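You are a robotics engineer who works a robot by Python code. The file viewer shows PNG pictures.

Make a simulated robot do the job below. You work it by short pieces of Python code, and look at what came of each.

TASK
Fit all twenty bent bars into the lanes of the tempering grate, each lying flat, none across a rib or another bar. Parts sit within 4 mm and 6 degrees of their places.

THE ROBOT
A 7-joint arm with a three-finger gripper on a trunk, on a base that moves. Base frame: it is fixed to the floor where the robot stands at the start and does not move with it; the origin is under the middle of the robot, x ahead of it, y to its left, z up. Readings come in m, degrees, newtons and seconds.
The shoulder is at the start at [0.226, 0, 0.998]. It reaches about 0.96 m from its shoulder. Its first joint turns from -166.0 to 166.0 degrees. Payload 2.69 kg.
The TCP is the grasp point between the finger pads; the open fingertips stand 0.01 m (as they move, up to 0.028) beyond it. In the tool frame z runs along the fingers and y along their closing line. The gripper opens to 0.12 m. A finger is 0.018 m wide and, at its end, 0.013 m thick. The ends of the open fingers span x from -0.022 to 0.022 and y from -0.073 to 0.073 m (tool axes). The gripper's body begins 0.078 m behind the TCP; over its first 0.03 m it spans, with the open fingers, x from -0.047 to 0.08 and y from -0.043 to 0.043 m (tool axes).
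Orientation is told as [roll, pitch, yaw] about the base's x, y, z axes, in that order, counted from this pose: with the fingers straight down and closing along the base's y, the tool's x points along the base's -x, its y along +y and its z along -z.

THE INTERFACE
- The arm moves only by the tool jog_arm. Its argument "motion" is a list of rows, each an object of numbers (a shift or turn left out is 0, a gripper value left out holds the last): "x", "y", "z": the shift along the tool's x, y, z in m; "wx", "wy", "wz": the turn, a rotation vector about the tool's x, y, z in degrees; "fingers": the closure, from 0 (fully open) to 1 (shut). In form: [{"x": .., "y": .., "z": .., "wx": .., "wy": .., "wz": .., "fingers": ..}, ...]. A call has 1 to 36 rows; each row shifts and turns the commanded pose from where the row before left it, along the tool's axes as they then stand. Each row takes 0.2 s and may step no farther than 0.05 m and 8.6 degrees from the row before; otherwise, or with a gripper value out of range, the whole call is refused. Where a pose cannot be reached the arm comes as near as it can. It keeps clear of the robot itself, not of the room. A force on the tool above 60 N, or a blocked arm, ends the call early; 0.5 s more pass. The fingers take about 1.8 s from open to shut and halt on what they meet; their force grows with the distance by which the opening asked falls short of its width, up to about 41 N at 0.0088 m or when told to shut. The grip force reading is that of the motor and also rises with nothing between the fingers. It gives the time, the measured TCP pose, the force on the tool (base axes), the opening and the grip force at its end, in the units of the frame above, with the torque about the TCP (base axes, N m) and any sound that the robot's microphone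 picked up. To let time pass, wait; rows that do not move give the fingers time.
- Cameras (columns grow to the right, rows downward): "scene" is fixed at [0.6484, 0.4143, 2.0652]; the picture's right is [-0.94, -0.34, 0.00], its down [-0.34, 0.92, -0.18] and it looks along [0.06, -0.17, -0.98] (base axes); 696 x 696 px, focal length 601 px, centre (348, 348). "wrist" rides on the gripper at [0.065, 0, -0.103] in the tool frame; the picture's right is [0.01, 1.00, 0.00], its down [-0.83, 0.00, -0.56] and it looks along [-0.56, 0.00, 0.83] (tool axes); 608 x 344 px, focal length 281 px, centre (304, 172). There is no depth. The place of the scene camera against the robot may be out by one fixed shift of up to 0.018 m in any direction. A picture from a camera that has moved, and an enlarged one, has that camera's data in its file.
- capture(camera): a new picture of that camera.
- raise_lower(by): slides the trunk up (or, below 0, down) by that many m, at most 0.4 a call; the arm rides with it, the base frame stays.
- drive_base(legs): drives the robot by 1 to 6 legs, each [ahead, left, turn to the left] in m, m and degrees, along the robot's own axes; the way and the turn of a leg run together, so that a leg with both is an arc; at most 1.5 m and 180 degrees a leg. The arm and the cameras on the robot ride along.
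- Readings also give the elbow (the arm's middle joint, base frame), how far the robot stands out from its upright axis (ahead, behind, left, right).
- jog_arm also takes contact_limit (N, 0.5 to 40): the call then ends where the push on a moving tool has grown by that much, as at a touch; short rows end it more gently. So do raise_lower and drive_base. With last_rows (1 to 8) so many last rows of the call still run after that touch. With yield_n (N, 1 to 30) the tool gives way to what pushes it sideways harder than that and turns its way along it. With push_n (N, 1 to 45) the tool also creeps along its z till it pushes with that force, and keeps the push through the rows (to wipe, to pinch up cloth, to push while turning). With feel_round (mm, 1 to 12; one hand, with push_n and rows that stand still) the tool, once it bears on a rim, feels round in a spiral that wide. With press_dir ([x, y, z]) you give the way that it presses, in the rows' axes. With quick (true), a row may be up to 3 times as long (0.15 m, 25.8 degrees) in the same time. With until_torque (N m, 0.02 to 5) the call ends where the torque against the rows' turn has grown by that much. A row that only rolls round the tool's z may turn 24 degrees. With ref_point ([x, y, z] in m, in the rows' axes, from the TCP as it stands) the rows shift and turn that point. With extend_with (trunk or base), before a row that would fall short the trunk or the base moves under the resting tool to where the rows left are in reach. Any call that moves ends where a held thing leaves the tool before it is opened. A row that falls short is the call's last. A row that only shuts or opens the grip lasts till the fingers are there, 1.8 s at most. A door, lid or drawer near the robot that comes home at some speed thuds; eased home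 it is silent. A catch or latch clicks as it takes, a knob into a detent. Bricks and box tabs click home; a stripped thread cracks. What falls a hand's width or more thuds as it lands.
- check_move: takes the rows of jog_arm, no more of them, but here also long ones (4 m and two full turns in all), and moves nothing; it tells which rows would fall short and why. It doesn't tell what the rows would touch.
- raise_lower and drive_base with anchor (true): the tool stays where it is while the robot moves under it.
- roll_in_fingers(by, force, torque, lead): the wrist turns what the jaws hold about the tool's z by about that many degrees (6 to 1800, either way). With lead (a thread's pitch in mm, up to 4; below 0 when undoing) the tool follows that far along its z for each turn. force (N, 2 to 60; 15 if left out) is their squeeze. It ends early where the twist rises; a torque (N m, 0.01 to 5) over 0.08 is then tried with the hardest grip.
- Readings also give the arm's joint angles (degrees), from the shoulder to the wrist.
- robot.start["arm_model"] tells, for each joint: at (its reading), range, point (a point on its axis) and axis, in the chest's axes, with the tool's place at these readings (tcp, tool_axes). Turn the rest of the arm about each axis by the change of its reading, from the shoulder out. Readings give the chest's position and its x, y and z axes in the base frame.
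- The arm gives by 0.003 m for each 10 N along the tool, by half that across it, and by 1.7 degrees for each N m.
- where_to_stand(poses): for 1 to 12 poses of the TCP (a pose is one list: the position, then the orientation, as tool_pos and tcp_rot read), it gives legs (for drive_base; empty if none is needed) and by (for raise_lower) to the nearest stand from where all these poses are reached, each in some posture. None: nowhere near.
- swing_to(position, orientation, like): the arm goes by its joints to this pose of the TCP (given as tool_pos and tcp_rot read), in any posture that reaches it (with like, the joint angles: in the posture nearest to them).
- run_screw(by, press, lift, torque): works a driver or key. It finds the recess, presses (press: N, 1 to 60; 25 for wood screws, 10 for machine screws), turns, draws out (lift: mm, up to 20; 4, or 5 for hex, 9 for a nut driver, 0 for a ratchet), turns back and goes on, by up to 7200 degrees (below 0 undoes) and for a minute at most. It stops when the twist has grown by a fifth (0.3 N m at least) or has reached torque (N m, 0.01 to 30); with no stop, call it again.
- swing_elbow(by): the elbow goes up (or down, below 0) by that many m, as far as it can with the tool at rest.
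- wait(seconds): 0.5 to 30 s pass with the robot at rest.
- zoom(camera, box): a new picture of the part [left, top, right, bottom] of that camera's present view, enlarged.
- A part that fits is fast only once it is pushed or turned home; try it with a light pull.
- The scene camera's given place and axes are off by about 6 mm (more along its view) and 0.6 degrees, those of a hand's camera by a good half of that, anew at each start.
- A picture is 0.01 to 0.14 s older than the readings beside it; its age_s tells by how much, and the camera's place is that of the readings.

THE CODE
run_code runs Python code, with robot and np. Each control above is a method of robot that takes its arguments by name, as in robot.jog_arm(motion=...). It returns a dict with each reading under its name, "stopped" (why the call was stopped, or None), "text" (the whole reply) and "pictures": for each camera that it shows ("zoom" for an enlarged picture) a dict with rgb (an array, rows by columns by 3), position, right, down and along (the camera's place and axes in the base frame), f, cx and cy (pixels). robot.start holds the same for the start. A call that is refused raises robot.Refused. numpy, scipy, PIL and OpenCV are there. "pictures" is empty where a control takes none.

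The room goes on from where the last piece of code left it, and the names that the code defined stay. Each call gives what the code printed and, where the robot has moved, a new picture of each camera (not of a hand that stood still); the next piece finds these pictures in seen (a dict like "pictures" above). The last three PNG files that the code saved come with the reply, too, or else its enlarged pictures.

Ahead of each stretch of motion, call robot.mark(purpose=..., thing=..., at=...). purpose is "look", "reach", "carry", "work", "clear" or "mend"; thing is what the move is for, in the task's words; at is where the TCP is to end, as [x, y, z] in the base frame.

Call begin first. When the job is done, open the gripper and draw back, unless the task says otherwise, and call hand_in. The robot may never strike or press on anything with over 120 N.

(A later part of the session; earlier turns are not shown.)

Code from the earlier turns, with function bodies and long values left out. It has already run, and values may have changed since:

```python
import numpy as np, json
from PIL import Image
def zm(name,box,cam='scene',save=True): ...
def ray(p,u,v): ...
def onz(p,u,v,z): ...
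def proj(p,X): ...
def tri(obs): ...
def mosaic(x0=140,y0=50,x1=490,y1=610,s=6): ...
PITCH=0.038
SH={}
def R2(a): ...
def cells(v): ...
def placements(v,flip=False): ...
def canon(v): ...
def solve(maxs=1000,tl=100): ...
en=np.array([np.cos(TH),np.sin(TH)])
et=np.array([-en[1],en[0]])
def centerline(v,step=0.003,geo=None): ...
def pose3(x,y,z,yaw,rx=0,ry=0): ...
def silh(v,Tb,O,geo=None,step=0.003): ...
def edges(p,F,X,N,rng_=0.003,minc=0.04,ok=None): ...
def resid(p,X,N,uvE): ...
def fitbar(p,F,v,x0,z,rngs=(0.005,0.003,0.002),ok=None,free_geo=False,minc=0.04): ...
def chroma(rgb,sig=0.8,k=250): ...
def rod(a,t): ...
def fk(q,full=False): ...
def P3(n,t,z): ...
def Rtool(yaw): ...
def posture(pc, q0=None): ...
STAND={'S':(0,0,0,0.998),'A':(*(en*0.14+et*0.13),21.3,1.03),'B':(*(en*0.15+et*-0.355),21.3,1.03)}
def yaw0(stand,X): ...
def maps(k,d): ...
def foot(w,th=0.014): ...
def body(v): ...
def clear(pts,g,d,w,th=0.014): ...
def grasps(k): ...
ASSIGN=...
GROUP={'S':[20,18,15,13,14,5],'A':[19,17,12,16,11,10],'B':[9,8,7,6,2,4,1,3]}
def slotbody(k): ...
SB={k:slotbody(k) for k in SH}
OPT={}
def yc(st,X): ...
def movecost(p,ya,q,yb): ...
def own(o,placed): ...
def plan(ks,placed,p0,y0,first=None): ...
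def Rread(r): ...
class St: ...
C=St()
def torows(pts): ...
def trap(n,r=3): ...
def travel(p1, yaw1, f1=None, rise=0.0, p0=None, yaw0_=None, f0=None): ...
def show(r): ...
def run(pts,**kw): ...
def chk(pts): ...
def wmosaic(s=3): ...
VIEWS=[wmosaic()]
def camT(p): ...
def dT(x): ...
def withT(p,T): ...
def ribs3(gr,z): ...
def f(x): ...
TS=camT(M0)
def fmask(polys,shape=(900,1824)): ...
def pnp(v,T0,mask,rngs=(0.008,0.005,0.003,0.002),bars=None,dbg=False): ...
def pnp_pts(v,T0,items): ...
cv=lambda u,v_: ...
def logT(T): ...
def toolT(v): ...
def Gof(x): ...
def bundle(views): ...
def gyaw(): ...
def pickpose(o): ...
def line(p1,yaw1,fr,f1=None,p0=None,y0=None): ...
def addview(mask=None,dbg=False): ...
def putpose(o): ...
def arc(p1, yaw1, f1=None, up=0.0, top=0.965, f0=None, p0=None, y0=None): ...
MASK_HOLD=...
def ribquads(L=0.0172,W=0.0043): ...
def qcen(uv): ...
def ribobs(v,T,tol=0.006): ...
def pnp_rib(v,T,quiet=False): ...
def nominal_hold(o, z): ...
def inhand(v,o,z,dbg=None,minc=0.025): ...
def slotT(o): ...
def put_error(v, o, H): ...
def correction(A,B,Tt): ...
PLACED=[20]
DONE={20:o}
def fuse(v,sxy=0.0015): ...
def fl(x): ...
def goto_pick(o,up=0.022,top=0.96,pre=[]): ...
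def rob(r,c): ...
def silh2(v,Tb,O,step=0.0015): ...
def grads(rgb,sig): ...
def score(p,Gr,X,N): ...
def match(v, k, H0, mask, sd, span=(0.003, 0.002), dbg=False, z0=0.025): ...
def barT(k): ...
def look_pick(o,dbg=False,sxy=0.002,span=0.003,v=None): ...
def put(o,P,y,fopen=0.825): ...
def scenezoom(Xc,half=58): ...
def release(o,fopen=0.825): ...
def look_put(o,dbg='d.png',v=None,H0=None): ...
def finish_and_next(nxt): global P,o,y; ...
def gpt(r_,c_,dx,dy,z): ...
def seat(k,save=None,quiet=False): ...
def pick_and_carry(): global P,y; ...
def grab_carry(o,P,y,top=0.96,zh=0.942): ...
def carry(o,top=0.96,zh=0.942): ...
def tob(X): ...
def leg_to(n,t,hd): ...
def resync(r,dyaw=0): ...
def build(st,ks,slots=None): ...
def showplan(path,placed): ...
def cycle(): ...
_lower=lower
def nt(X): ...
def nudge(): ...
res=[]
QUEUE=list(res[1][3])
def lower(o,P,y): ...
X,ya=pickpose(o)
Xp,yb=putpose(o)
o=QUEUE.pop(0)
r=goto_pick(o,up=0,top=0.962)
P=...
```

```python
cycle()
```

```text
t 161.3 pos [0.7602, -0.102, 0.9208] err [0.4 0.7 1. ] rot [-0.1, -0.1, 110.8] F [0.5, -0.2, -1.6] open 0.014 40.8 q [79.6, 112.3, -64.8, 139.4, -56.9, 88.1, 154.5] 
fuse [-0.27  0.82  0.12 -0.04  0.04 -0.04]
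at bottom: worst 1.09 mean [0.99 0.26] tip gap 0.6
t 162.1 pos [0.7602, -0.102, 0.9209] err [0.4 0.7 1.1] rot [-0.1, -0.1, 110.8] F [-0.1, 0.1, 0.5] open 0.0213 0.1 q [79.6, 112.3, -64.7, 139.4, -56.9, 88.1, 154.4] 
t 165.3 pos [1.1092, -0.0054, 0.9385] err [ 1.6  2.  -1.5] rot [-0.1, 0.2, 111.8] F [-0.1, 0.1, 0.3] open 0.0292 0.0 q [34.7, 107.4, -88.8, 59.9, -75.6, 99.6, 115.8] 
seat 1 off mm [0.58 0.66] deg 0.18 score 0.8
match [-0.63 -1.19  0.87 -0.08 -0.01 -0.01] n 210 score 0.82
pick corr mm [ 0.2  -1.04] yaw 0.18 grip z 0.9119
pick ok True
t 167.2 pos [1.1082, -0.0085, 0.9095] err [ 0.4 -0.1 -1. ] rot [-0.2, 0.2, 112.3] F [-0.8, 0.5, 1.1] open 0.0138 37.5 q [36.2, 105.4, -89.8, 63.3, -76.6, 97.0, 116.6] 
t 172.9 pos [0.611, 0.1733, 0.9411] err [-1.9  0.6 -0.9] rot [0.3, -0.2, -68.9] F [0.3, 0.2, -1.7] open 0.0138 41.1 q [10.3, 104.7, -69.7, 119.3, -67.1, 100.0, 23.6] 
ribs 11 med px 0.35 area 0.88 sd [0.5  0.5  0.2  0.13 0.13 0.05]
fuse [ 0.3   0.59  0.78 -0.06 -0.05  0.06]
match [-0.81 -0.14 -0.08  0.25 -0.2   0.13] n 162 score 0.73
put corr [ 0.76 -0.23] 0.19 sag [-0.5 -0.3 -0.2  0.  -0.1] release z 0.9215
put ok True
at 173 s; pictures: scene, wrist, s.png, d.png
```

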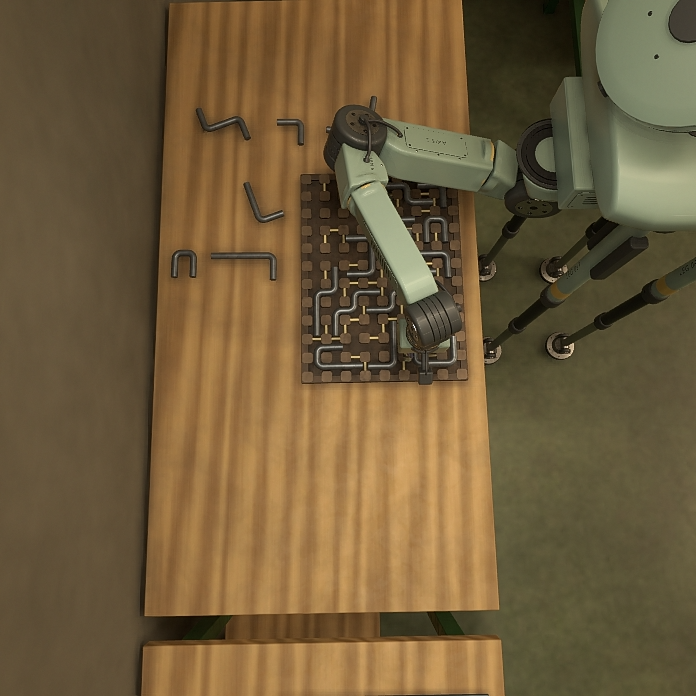

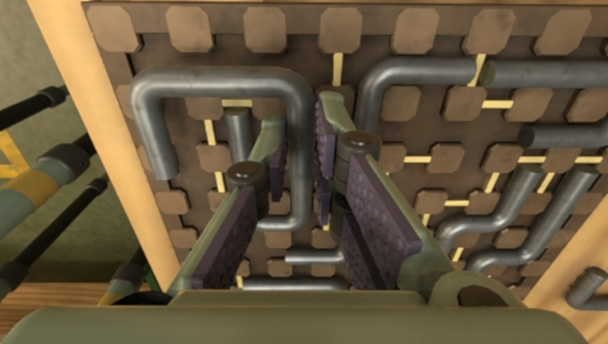

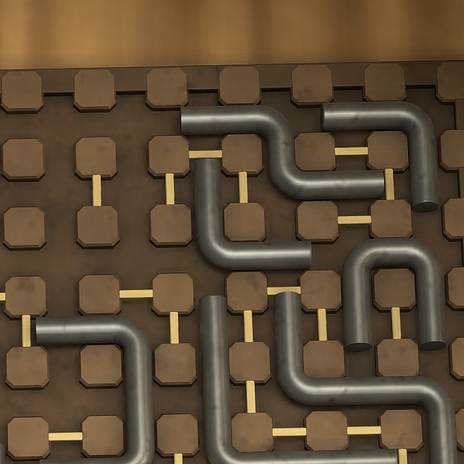

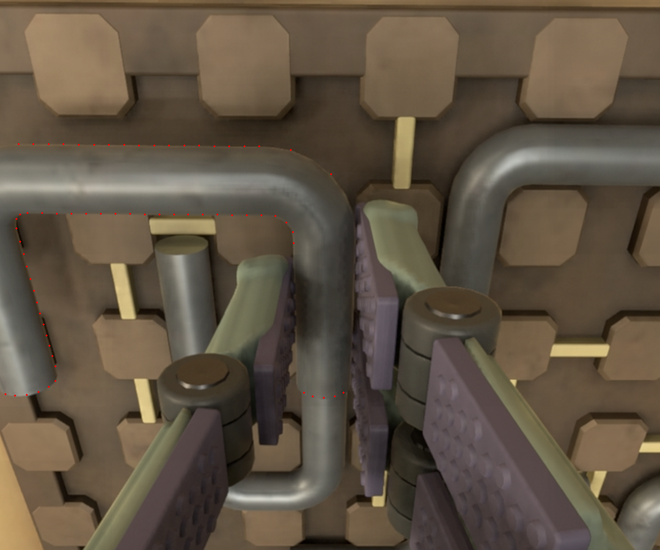

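```python
ZG=0.9100
def lower(o,P,y):
    ok=_lower(o,np.r_[C.p[:2]+0.7*(P[:2]-C.p[:2]),np.clip(P[2],0.9185,0.9206)],y)
    if not ok and C.gap<0.003 and np.linalg.norm(C.corr[0])<0.0035 and abs(C.corr[1])<0.8: return not nudge()['stopped']
    return ok
cycle()
```

```text
t 174.4 pos [0.6139, 0.1726, 0.919] err [ 0.5  0.1 -1.6] rot [-0.1, -0.3, -68.9] F [0.5, 0.3, -0.9] open 0.0138 41.0 q [10.7, 103.2, -71.9, 120.7, -69.1, 98.5, 23.6] 
fuse [ 0.7  -0.33 -0.56 -0.1   0.01 -0.03]
at bottom: worst 0.41 mean [-0.22 -0.38] tip gap 0.2
t 175.1 pos [0.6139, 0.1726, 0.9202] err [ 0.5  0.1 -0.4] rot [-0.1, -0.2, -68.9] F [-0.1, 0.1, 1.4] open 0.0211 0.1 q [10.7, 103.2, -71.8, 120.7, -69.1, 98.5, 23.6] 
t 179.9 pos [1.1536, -0.1578, 0.9411] err [-1.6  0.8  1.1] rot [0.2, -0.1, -138.7] F [0.1, 1.2, 0.4] open 0.0294 0.1 q [44.5, 104.3, -84.1, 52.4, -82.3, 103.4, -10.9] 
seat 6 off mm [-0.26 -0.56] deg -0.07 score 0.81
match [ 0.74  0.17  0.6   0.    0.01 -0.07] n 161 score 0.87
pick corr mm [ 1.94 -0.31] yaw 0.02 grip z 0.9097
pick ok True
t 181.9 pos [1.1577, -0.1577, 0.9092] err [ 0.6  1.2 -0.5] rot [0.3, -0.1, -138.9] F [-0.1, -0.4, -0.2] open 0.0137 37.4 q [45.4, 101.8, -85.2, 54.6, -83.2, 100.8, -9.9] 
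t 184.7 pos [0.8662, -0.066, 0.9405] err [-1.3 -0.6 -1.5] rot [0.2, 0.0, -159.0] F [0.4, 0.0, -1.8] open 0.0137 40.6 q [65.4, 108.8, -71.4, 118.8, -64.6, 96.4, 57.9] 
ribs 12 med px 0.17 area 0.82 sd [0.38 0.41 0.3  0.1  0.1  0.05]
fuse [-0.23 -0.24 -1.27 -0.09 -0.14 -0.23]
match [-1.02 -0.09 -0.88  0.58  0.25  0.19] n 102 score 0.78
put corr [2.24 0.87] 0.05 sag [-0.7 -1.  -0.9 -0.7 -1.1] release z 0.9202
put ok True
at 185 s; pictures: scene, wrist, s.png, d.png
```

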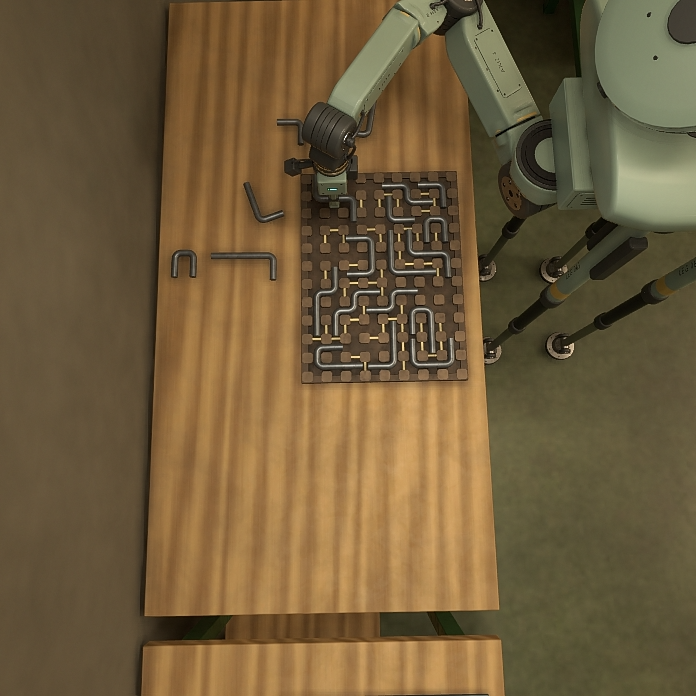

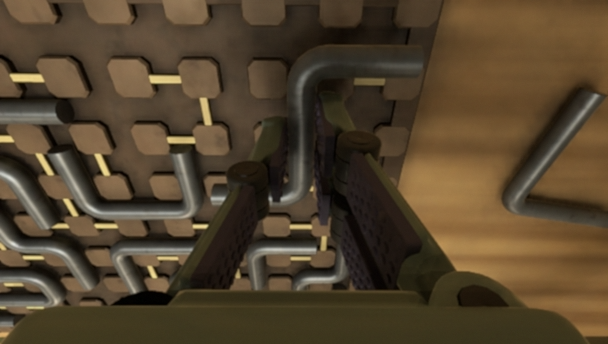

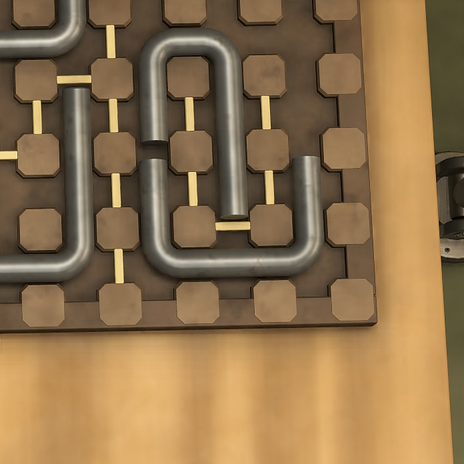

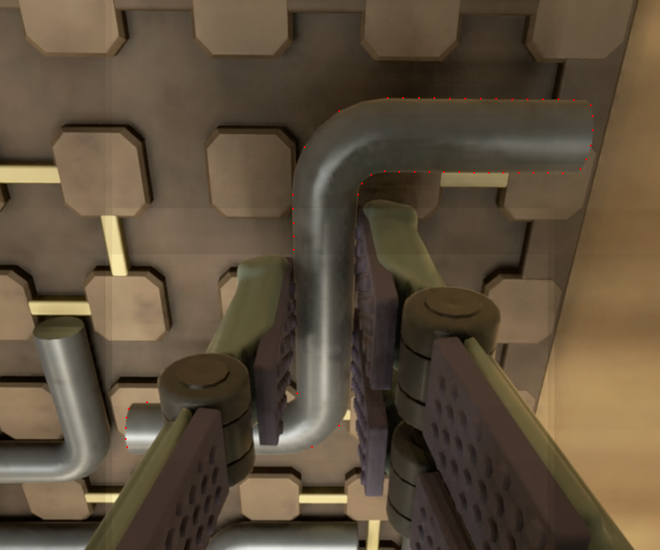

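```python
cycle()
```

```text
t 186.2 pos [0.8678, -0.0642, 0.9203] err [-1.2  0.6  0.1] rot [0.1, 0.0, -158.9] F [-0.4, 0.1, -1.1] open 0.0137 40.9 q [65.2, 107.4, -73.9, 120.1, -66.9, 94.6, 58.3] 
fuse [ 0.07  0.65 -0.35 -0.03 -0.05  0.01]
at bottom: worst 1.03 mean [0.88 0.1 ] tip gap 0.7
t 187.0 pos [0.8677, -0.0643, 0.9206] err [-1.3  0.5  0.4] rot [0.0, 0.0, -158.9] F [0.0, 0.0, 0.3] open 0.0213 0.0 q [65.2, 107.4, -73.9, 120.1, -66.8, 94.6, 58.2] 
t 190.2 pos [1.0221, -0.0045, 0.9396] err [ 0.4  1.6 -0.4] rot [-0.2, 0.0, 130.4] F [0.1, 0.2, -0.2] open 0.0299 0.2 q [45.5, 111.6, -86.9, 84.3, -68.8, 94.8, 110.9] 
seat 2 off mm [0.55 0.31] deg -0.28 score 0.8
match [-0.09 -1.28  0.84  0.01 -0.01 -0.11] n 125 score 0.63
pick corr mm [ 0.13 -1.01] yaw 0.16 grip z 0.9112
pick ok True
t 192.2 pos [1.021, -0.0061, 0.9105] err [-0.8  1.  -0.5] rot [-0.2, 0.0, 130.5] F [0.0, -0.1, -0.2] open 0.0144 36.0 q [46.1, 109.6, -88.7, 86.7, -70.6, 92.1, 111.7] 
t 197.4 pos [0.5742, 0.0621, 0.9399] err [ 0.   0.3 -2.1] rot [0.2, -0.2, -68.8] F [0.0, 0.6, -2.0] open 0.0144 40.8 q [20.8, 104.7, -58.9, 138.2, -56.8, 98.4, 33.7] 
ribs 14 med px 0.21 area 0.89 sd [0.29 0.38 0.28 0.1  0.09 0.06]
fuse [-0.21 -0.45 -0.19 -0.01 -0.05  0.3 ]
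match [-0.25 -0.12  0.14  0.22  0.09 -0.1 ] n 62 score 0.85
put corr [0.47 0.47] 0.04 sag [0.1 0.1 0.2 0.3] release z 0.9212
put ok True
at 197 s; pictures: scene, wrist, s.png, d.png
```

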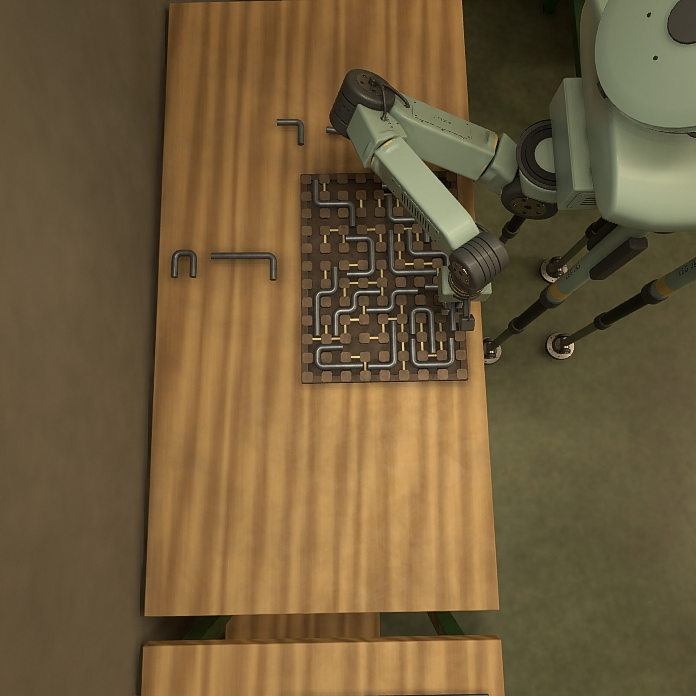

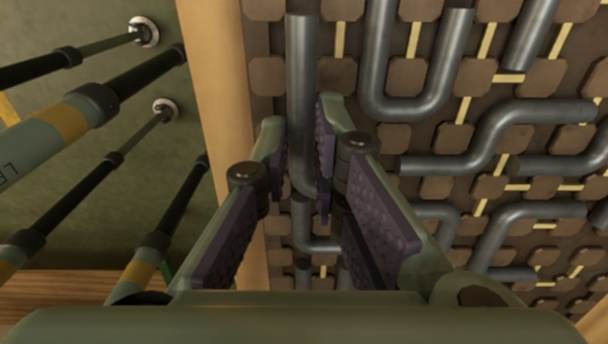

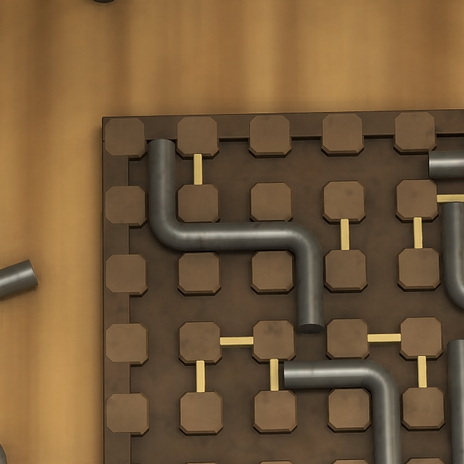

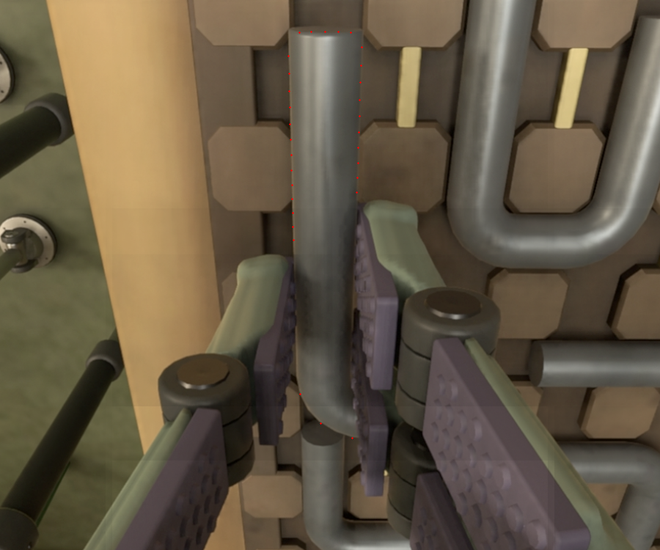

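```python
_arc=arc
def arc(p1,yaw1,f1=None,up=0.0,top=0.965,**kw):
    pts=_arc(p1,yaw1,f1,up,top,**kw);r=C.last;h=np.radians(r['robot x, y, heading'][2]);sh=np.array(r['chest position'][:2])+0.1*np.array([np.cos(h),np.sin(h)])
    a=C.p[:2].copy();d=np.array(p1[:2])-a;L=np.linalg.norm(d);nrm=np.array([-d[1],d[0]])/L;nrm*=np.sign(nrm@(a-sh))
    rmin=min(0.275,np.linalg.norm(a-sh),np.linalg.norm(p1[:2]-sh))-0.002
    for b in np.arange(0,0.12,0.005):
        out=[(q+np.r_[nrm*b*4*(s:=(q[:2]-a)@d/L**2)*(1-s),0],yy,f) for q,yy,f in pts]
        if min(np.linalg.norm(q[:2]-sh) for q,_,_ in out)>=rmin: break
    st=np.linalg.norm(np.diff([C.p]+[q for q,_,_ in out],axis=0),axis=1).max()
    if b>0: print('bow',b,st)
    assert st<0.05
    return out
cycle()
```

```text
t 199.0 pos [0.5735, 0.0635, 0.9213] err [-1.   1.4  0.7] rot [0.1, -0.2, -68.8] F [-0.5, -1.0, -2.5] open 0.0144 40.9 q [20.5, 103.1, -61.8, 139.9, -59.9, 97.2, 34.4] 
fuse [0.12 0.3  0.37 0.05 0.06 0.03]
at bottom: worst 1.79 mean [1.73 0.06] tip gap 0.9
t 199.8 pos [0.5735, 0.0635, 0.9214] err [-1.   1.4  0.8] rot [0.1, -0.2, -68.8] F [1.1, 1.7, -1.5] open 0.0209 0.1 q [20.5, 103.1, -61.8, 139.9, -59.9, 97.2, 34.4] 
bow 0.065 0.049095686321935325
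t 203.2 pos [0.8611, -0.2718, 0.9395] err [ 0.2  0.5 -0.5] rot [0.0, -0.2, -78.7] F [-0.9, -0.2, 0.6] open 0.0299 0.1 q [97.4, 104.3, -68.0, 122.7, -65.9, 100.0, -50.0] 
seat 7 off mm [ 1.42 -0.17] deg -0.62 score 0.78
match [-0.54  0.46  0.69  0.09 -0.03 -0.14] n 232 score 0.66
pick corr mm [ 0.66 -1.14] yaw -0.04 grip z 0.9111
pick ok True
t 205.1 pos [0.8622, -0.274, 0.9123] err [ 0.7 -0.5  1.3] rot [0.0, -0.2, -78.7] F [-0.4, 0.2, 0.0] open 0.0142 35.0 q [97.8, 102.2, -71.2, 124.8, -69.2, 98.1, -49.7] 
t 209.1 pos [0.8414, -0.1153, 0.9417] err [-0.9  0.6 -0.3] rot [-0.1, 0.1, 20.7] F [-0.5, 0.0, -1.9] open 0.0142 41.3 q [74.2, 105.4, -67.0, 125.5, -63.9, 98.9, -123.3] 
ribs 7 med px 0.15 area 0.86 sd [0.65 0.54 0.67 0.19 0.22 0.13]
fuse [ 0.36  0.47 -0.19 -0.05 -0.01 -0.04]
match [ 0.32 -0.19  0.29  0.33 -0.41  0.15] n 170 score 0.71
put corr [ 1.56 -0.76] 0.48 sag [ 1.   0.7  0.5  0.3 -0. ] release z 0.9201
put ok True
at 209 s; pictures: scene, wrist, s.png, d.png
```

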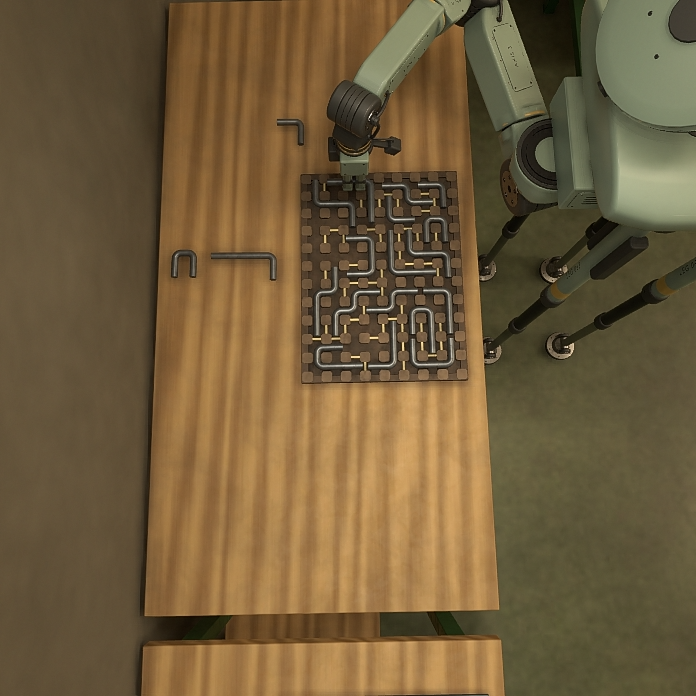

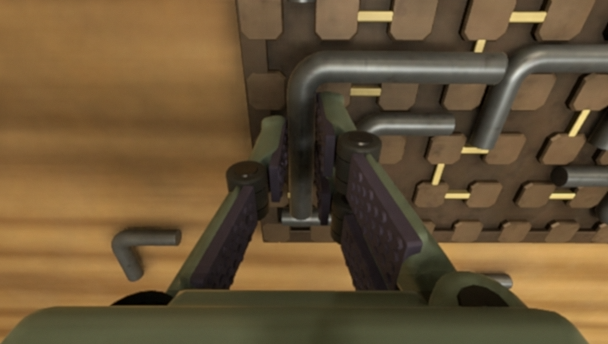

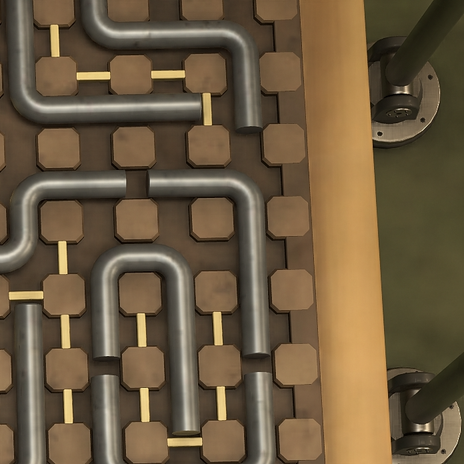

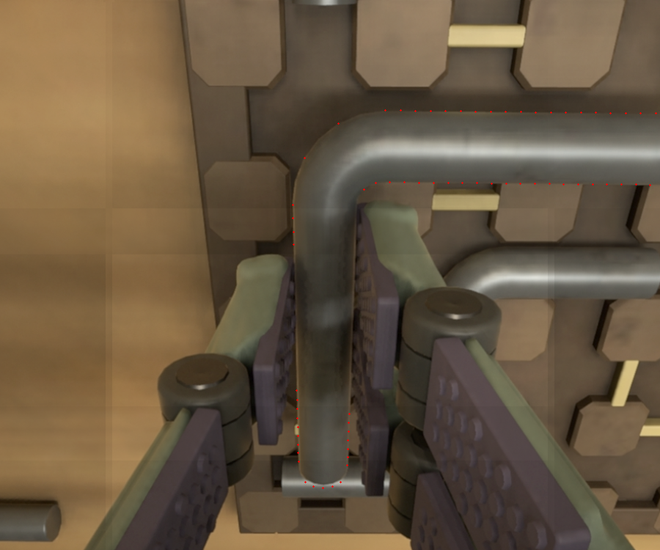

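```python
cycle();seat(4)
```

```text
t 210.6 pos [0.8437, -0.1149, 0.9213] err [0.3 1.5 1.2] rot [-0.2, 0.1, 21.2] F [-0.5, 0.5, -1.0] open 0.0142 40.7 q [74.2, 103.7, -69.6, 127.0, -66.7, 97.5, -123.5] 
fuse [ 0.92  0.44  0.37  0.05 -0.   -0.08]
at bottom: worst 0.43 mean [ 0.15 -0.42] tip gap 0.7
t 211.4 pos [0.8437, -0.115, 0.9218] err [0.3 1.4 1.7] rot [-0.1, -0.1, 21.5] F [0.1, 0.0, 0.1] open 0.0211 0.1 q [74.2, 103.7, -69.5, 127.0, -66.7, 97.6, -123.8] 
t 213.9 pos [1.0311, -0.2075, 0.9417] err [-0.7 -0.1  1.7] rot [-0.3, -0.1, 20.5] F [0.5, 0.2, 0.3] open 0.0304 0.1 q [68.4, 102.5, -75.8, 90.0, -77.3, 104.0, -154.9] 
seat 4 off mm [ 0.33 -0.51] deg 0.09 score 0.78
match [ 0.01 -1.05  0.44  0.02 -0.02  0.15] n 132 score 0.68
pick corr mm [ 1.  -0.7] yaw -0.31 grip z 0.9091
pick ok True
t 215.9 pos [1.0326, -0.208, 0.9099] err [-0.2  0.1  0.8] rot [-0.3, -0.1, 20.2] F [0.7, 1.0, -0.9] open 0.0139 36.0 q [69.2, 100.1, -77.9, 92.2, -79.5, 101.6, -153.9] 
t 221.7 pos [0.7954, 0.0276, 0.942] err [ 0.8 -1.   0. ] rot [0.1, -0.1, -158.8] F [-0.4, -0.4, -1.1] open 0.0139 41.0 q [50.9, 112.8, -71.7, 121.8, -61.1, 92.6, 75.1] 
ribs 23 med px 0.18 area 0.84 sd [0.21 0.26 0.1  0.07 0.05 0.02]
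fuse [-0.41 -0.82 -0.68 -0.06 -0.03  0.03]
match [-0.67 -0.12 -0.49 -0.1  -0.49  0.06] n 86 score 0.67
put corr [ 1.26 -0.29] -0.02 sag [-0.5 -0.2 -0.3] release z 0.9191
put ok True
seat 4 off mm [ 2.73 -4.12] deg -2.27 score 0.18
at 222 s; pictures: scene, wrist, s.png, d.png
```

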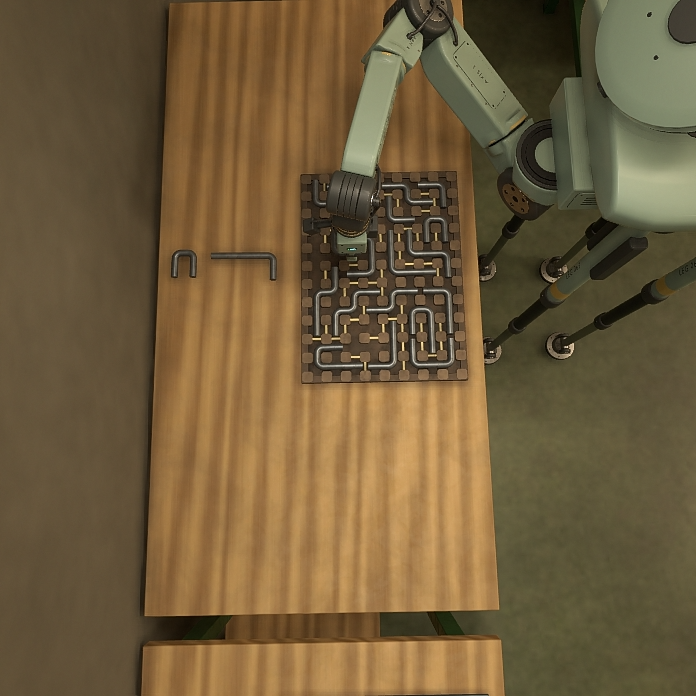

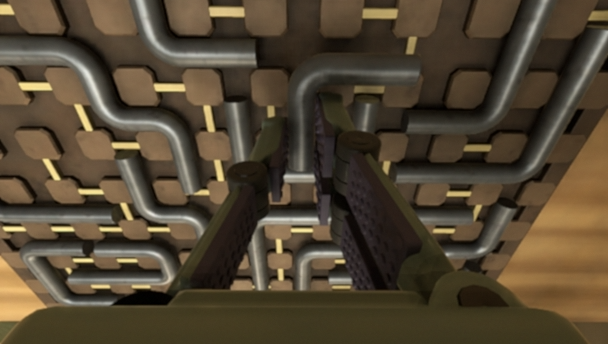

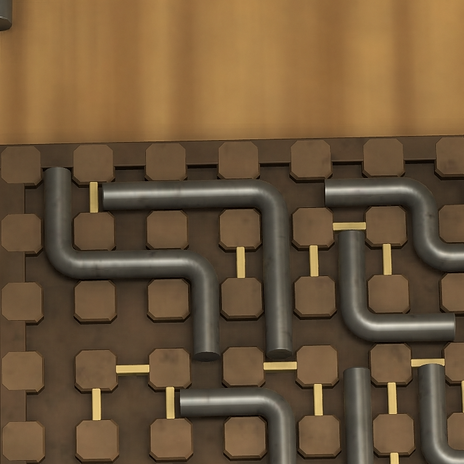

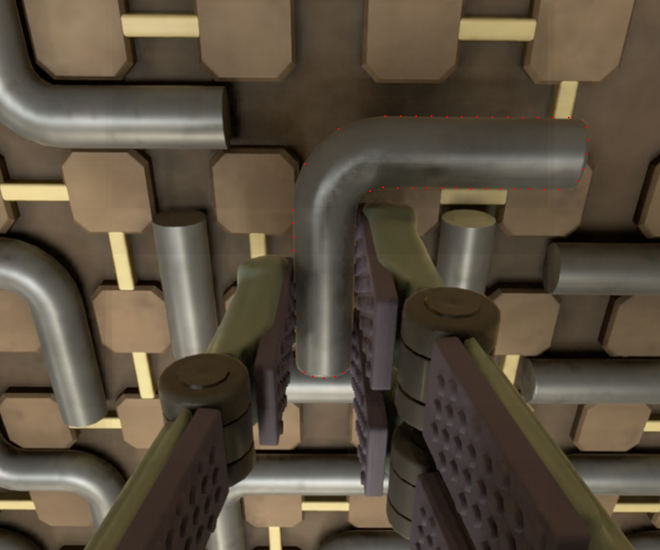

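```python
cycle()
```

```text
t 223.2 pos [0.7956, 0.0293, 0.9203] err [0.1 0.9 1.2] rot [0.1, -0.1, -158.8] F [-0.3, 0.5, 0.5] open 0.0139 40.8 q [50.6, 111.0, -74.1, 123.4, -63.8, 91.0, 75.8] 
fuse [ 0.41  0.65 -0.01 -0.05 -0.02 -0.07]
at bottom: worst 0.38 mean [ 0.09 -0.34] tip gap 0.1
t 224.5 pos [0.7956, 0.0294, 0.9208] err [0.1 1.  1.7] rot [0.1, -0.1, -158.8] F [0.4, 0.1, 2.5] open 0.0211 0.0 q [50.6, 111.0, -74.1, 123.4, -63.8, 91.0, 75.8] 
t 227.0 pos [0.9902, 0.0988, 0.9407] err [-0.6  0.6  0.7] rot [0.2, 0.0, -159.8] F [0.5, -0.3, 0.4] open 0.0301 0.1 q [31.7, 109.5, -85.9, 79.7, -71.6, 97.4, 50.6] 
seat 3 off mm [0.01 0.09] deg 0.72 score 0.86
match [-0.08  1.69  0.19  0.   -0.01  0.16] n 150 score 0.73
pick corr mm [ 1.41 -2.19] yaw -0.21 grip z 0.9107
pick ok True
t 229.0 pos [0.9914, 0.0952, 0.9106] err [-0.8 -0.8 -0.1] rot [0.1, 0.1, -160.3] F [-0.7, -0.8, -0.1] open 0.0138 37.4 q [32.8, 107.5, -87.4, 82.1, -73.1, 94.8, 51.7] 
t 232.7 pos [0.8718, 0.0292, 0.9429] err [-0.2  0.4  0.9] rot [-0.1, 0.0, -69.1] F [1.3, 0.1, -2.9] open 0.0138 41.6 q [47.1, 103.6, -71.9, 110.4, -70.5, 101.6, -22.5] 
ribs 9 med px 0.25 area 0.85 sd [0.5  0.69 0.53 0.18 0.15 0.11]
fuse [ 0.24 -0.31  0.94 -0.01 -0.01  0.01]
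match [ 0.35 -0.04 -0.06  0.44  0.16  0.07] n 85 score 0.89
put corr [ 0.71 -1.09] 0.32 sag [-0.2 -0.1 -0.   0.1 -0.2] release z 0.9205
put ok True
at 233 s; pictures: scene, wrist, s.png, d.png
```

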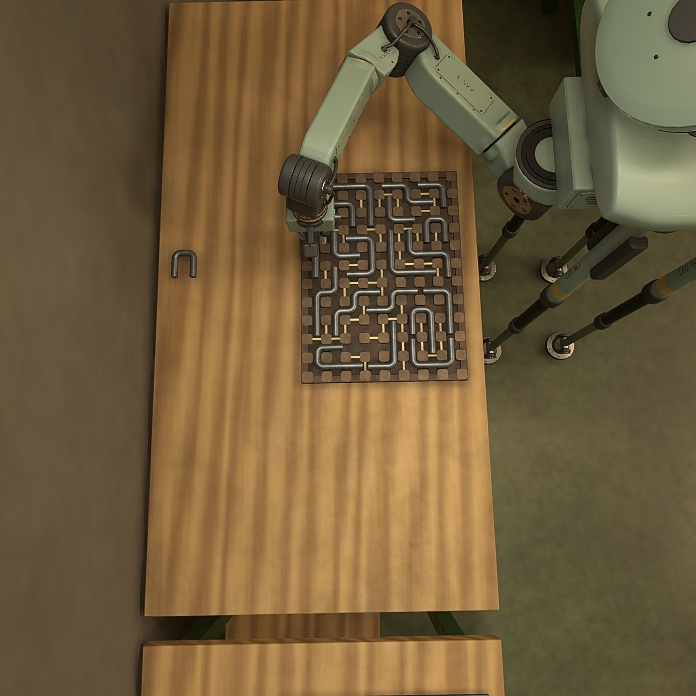

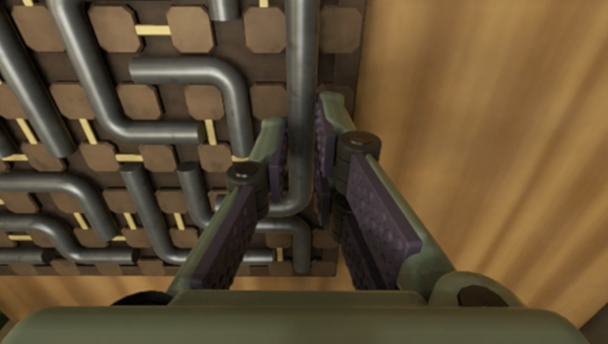

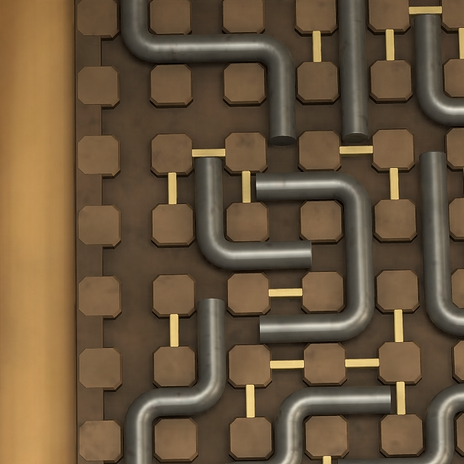

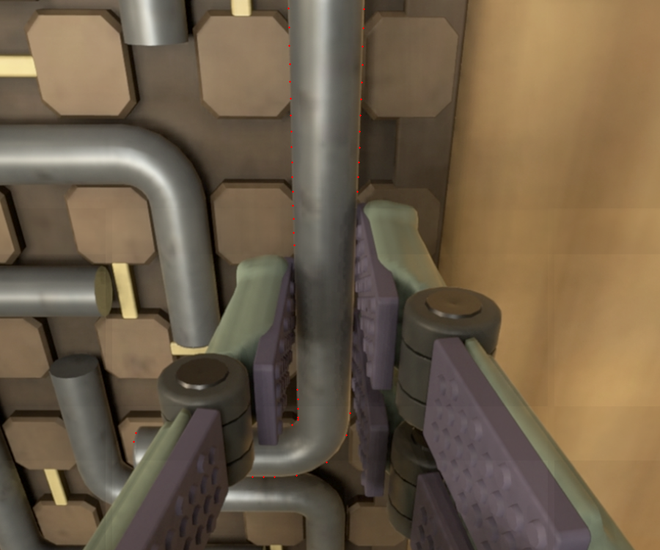

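```python
cycle()
```

```text
t 234.2 pos [0.8729, 0.0286, 0.9191] err [ 0.4  0.5 -1.4] rot [-0.1, 0.0, -68.7] F [0.0, -0.2, -2.0] open 0.0138 40.1 q [47.7, 102.0, -73.8, 111.9, -72.5, 100.1, -22.8] 
fuse [-0.21 -0.31 -0.43  0.04 -0.01  0.03]
at bottom: worst 0.43 mean [-0.36 -0.07] tip gap 0.5
t 235.0 pos [0.873, 0.0287, 0.9192] err [ 0.5  0.6 -1.3] rot [-0.1, 0.0, -68.7] F [-1.0, -1.0, -0.1] open 0.0211 0.1 q [47.6, 102.0, -73.8, 111.9, -72.5, 100.1, -22.8] 
t 237.8 pos [1.0914, 0.1608, 0.94] err [ 0.9 -1.9  0. ] rot [0.0, 0.0, -69.3] F [-0.1, 0.3, -1.1] open 0.0294 0.0 q [6.6, 104.2, -87.1, 32.6, -84.5, 103.5, -62.8] 
seat 9 off mm [-0.81  0.04] deg 0.29 score 0.8
match [-0.15  1.02  0.25  0.01 -0.02  0.08] n 122 score 0.89
pick corr mm [0.46 2.37] yaw -0.13 grip z 0.9109
pick ok True
t 239.7 pos [1.091, 0.1647, 0.9098] err [ 0.1 -0.4 -1.1] rot [-0.1, 0.0, -69.6] F [0.3, 1.1, -0.8] open 0.0139 41.0 q [8.0, 101.9, -87.5, 36.4, -84.8, 101.1, -60.2] 
t 243.5 pos [0.7057, 0.1581, 0.9405] err [ 1.2  1.3 -1.5] rot [0.0, 0.1, 21.0] F [0.2, -0.2, -1.7] open 0.0139 41.0 q [21.4, 104.8, -71.0, 114.8, -68.1, 100.3, -82.1] 
ribs 12 med px 0.34 area 0.88 sd [0.45 0.54 0.37 0.16 0.14 0.09]
fuse [-0.18  0.51 -0.53  0.06  0.04 -0.01]
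match [-2.18 -0.12  0.09  0.05  0.15  0.13] n 75 score 0.72
put corr [-3.   -2.05] 0.21 sag [0.1 0.2 0.2 0.1] release z 0.9202
put ok True
at 243 s; pictures: scene, wrist, s.png, d.png
```

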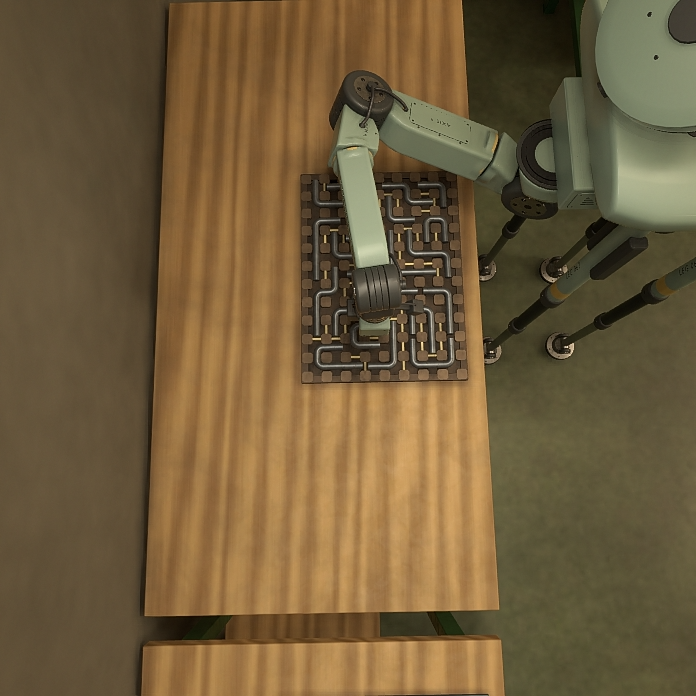

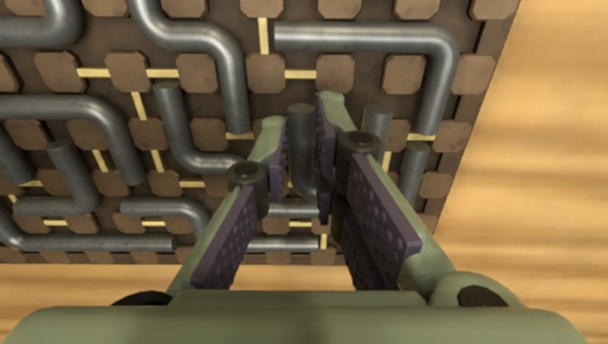

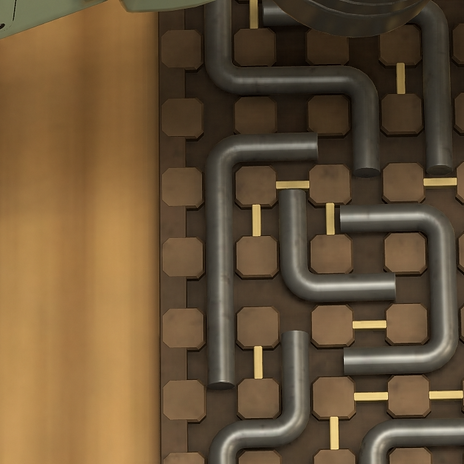

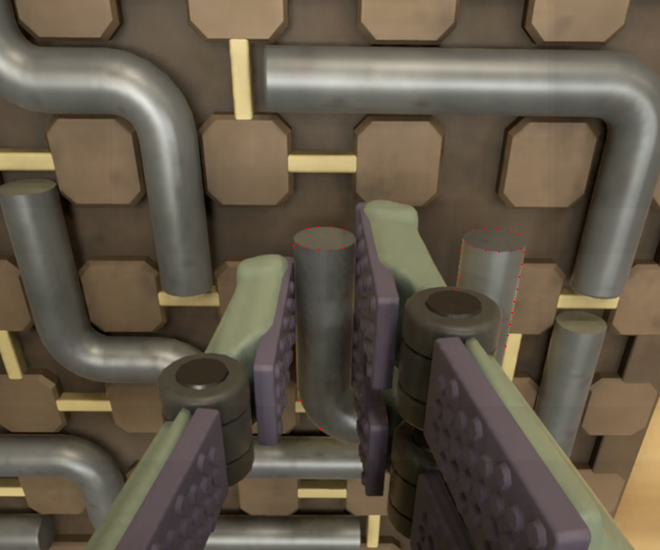

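```python
P[:2]=C.p[:2]+(P[:2]-C.p[:2])*1.25
if finish_and_next(None):
    tgt=P3(0.78,-0.60,1.02);pts=_arc(tgt,-35,0.0,up=0.025,top=0.97)
    pts=[(q,yy,(0.825 if i<4 else max(0,0.825*(1-(i-3)/8)))) for i,(q,yy,f) in enumerate(pts)]
    t=chk(pts);print(t,len(pts),[round(q[2],3) for q,_,_ in pts])
    if 'every row is in reach' in t:
        robot.mark(purpose='clear',thing='tempering grate',at=fl(tgt));r=run(pts)
        for k in PLACED: seat(k)
        Image.fromarray(robot.zoom(camera='scene',box=[270,160,500,390])['pictures']['zoom']['rgb']).save('s.png')
```

```text
t 245.2 pos [0.7031, 0.1563, 0.9194] err [ 1.2  1.3 -0.8] rot [-0.1, 0.0, 21.3] F [0.6, -0.2, -1.9] open 0.0139 41.0 q [21.7, 103.4, -73.0, 117.2, -70.2, 98.6, -81.2] 
fuse [0.17 0.62 0.11 0.04 0.04 0.06]
at bottom: worst 0.39 mean [0.39 0.09] tip gap 0.1
t 245.9 pos [0.7031, 0.1563, 0.9198] err [ 1.2  1.3 -0.4] rot [-0.1, 0.0, 21.3] F [0.5, -1.2, 0.4] open 0.0213 0.0 q [21.7, 103.4, -72.9, 117.2, -70.1, 98.6, -81.2] 
every row is in reach 16 [np.float64(0.926), np.float64(0.945), np.float64(0.96), np.float64(0.971), np.float64(0.977), np.float64(0.982), np.float64(0.986), np.float64(0.991), np.float64(0.995), np.float64(0.999), np.float64(1.004), np.float64(1.008), np.float64(1.013), np.float64(1.016), np.float64(1.019), np.float64(1.02)]
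t 249.5 pos [0.9443, -0.2778, 1.0207] err [-0.2 -1.6  0.7] rot [-0.2, -0.1, -35.0] F [0.1, 0.5, -0.2] open 0.1201 0.0 q [85.3, 109.2, -66.6, 99.7, -66.0, 108.5, -101.7] 
seat 20 off mm [0.03 0.25] deg 0.26 score 0.77
seat 14 off mm [ 0.76 -0.92] deg -0.65 score 0.8
seat 5 off mm [-1.36  1.31] deg -0.1 score 0.76
seat 15 off mm [ 1.02 -0.15] deg -0.15 score 0.82
seat 13 off mm [1.59 0.72] deg -0.15 score 0.74
seat 18 off mm [ 0.14 -1.08] deg -0.06 score 0.79
seat 16 off mm [-0.54  1.53] deg 0.4 score 0.8
seat 10 off mm [-1.2   0.21] deg 0.16 score 0.79
seat 17 off mm [0.47 0.36] deg -0.4 score 0.77
seat 19 off mm [ 0.74 -0.07] deg -0.16 score 0.88
seat 11 off mm [0.85 1.42] deg 0.37 score 0.86
seat 12 off mm [ 0.69 -0.15] deg 0.33 score 0.85
seat 1 off mm [0.57 0.64] deg 0.08 score 0.8
seat 6 off mm [-0.26 -0.57] deg -0.1 score 0.81
seat 2 off mm [0.55 0.32] deg -0.24 score 0.8
seat 7 off mm [ 1.42 -0.19] deg -0.63 score 0.77
seat 4 off mm [ 0.31 -0.53] deg 0.11 score 0.78
seat 3 off mm [0.01 0.09] deg 0.74 score 0.87
seat 9 off mm [-0.73  0.04] deg 0.29 score 0.79
seat 8 off mm [0.17 0.3 ] deg -0.82 score 0.84
at 250 s; pictures: scene, wrist, s.png
```

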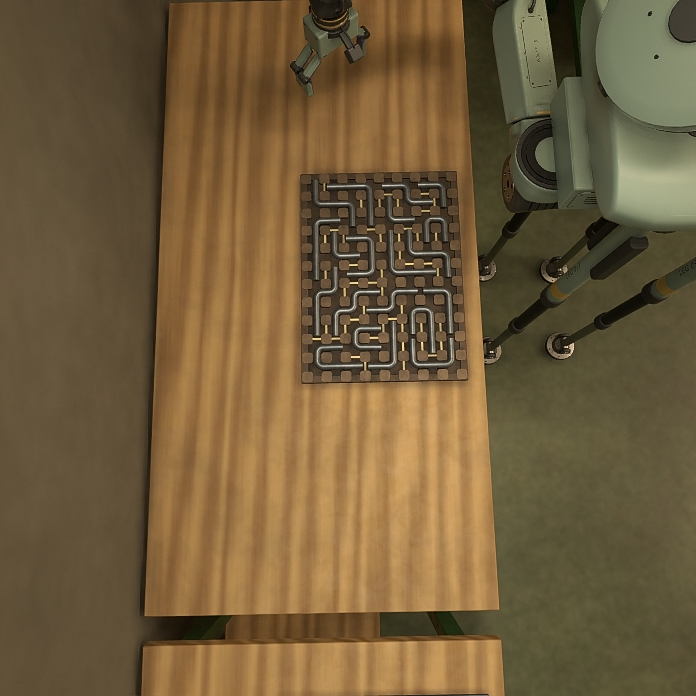

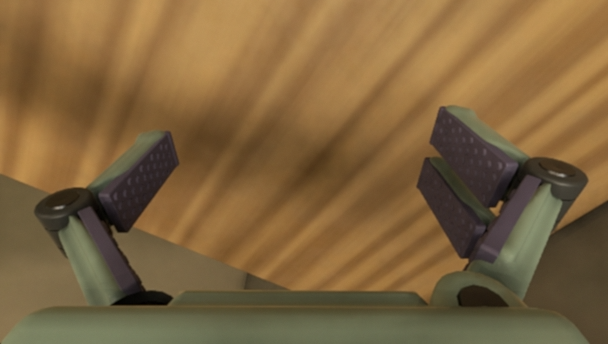

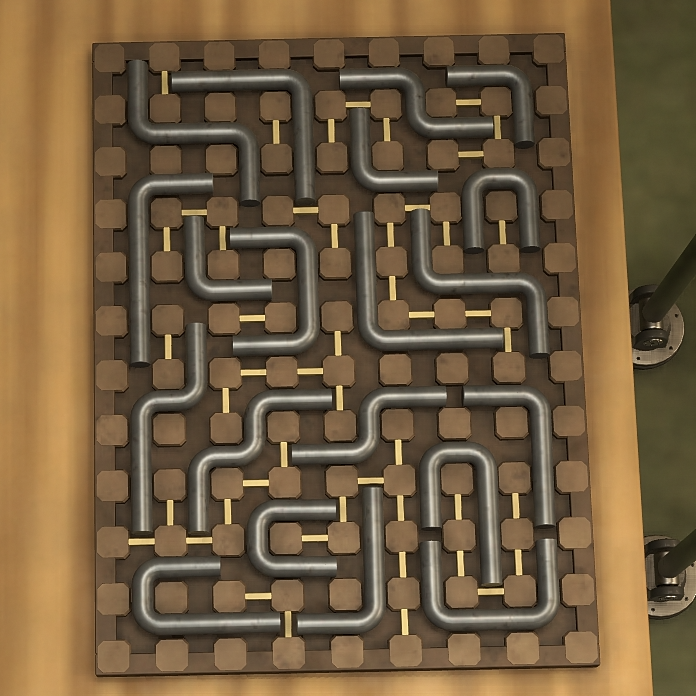

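```python
import io,contextlib
vs=[v for v in VIEWS[5:] if 'Tm' in v];GV=[grads(v['rgb'],1.5) for v in vs]
for k in PLACED:
    with contextlib.redirect_stdout(io.StringIO()): x,_=seat(k)
    T0=slotT(DONE[k]).copy();T0[2,3]+=0.002;c=cells(SH[k])*PITCH;c=np.c_[c,np.zeros(len(c)),np.ones(len(c))];cen=(c@T0.T)[:,:3].mean(0)
    piv=np.eye(4);piv[:3,3]=cen;T1=piv@dT(np.r_[x[0],x[1],0,0,0,x[2]])@np.linalg.inv(piv)@T0;d=TS[:3,3]-cen;d/=d[2]
    hs=np.arange(-0.002,0.0061,0.00025);tot=np.zeros(len(hs));nv=0
    for v,G_ in list(zip(vs,GV))[max(0,2*PLACED.index(k)-2):]:
        p=withT(v,v['Tm']);X,N=silh2(SH[k],T1,p['position']);dep=(X-p['position'])@p['along']
        if dep.min()<0.05: continue
        u=proj(p,X);ok=(u[:,0]>30)&(u[:,0]<1794)&(u[:,1]>30)&(u[:,1]<830)&(dep<0.27);ok[ok]=MASK_HOLD[u[ok,1].astype(int),u[ok,0].astype(int)]>0
        if ok.sum()<30: continue
        sc=np.array([score(p,G_,X[ok]+d*h,N[ok]).mean() for h in hs])
        if sc.max()>0.5: tot+=sc*ok.sum();nv+=1
    print(k,'views',nv,'height over seat mm',round(hs[tot.argmax()]*1e3,2) if nv else None)
Mf=mosaic(295,165,475,390);Image.fromarray(Mf['rgb']).save('final.png')
```

```text
20 views 20 height over seat mm 0.25
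14 views 14 height over seat mm 0.0
5 views 16 height over seat mm 0.0
15 views 19 height over seat mm 0.25
13 views 10 height over seat mm 0.0
18 views 12 height over seat mm 0.0
16 views 19 height over seat mm 0.0
10 views 6 height over seat mm 0.0
17 views 10 height over seat mm 0.25
19 views 10 height over seat mm 0.25
11 views 9 height over seat mm 0.0
12 views 14 height over seat mm 0.0
1 views 7 height over seat mm 0.0
6 views 3 height over seat mm 4.5
2 views 7 height over seat mm 0.0
7 views 1 height over seat mm -2.0
4 views 5 height over seat mm 0.25
3 views 5 height over seat mm 0.25
9 views 3 height over seat mm 0.25
8 views 1 height over seat mm 2.0
at 250 s; pictures: final.png
```

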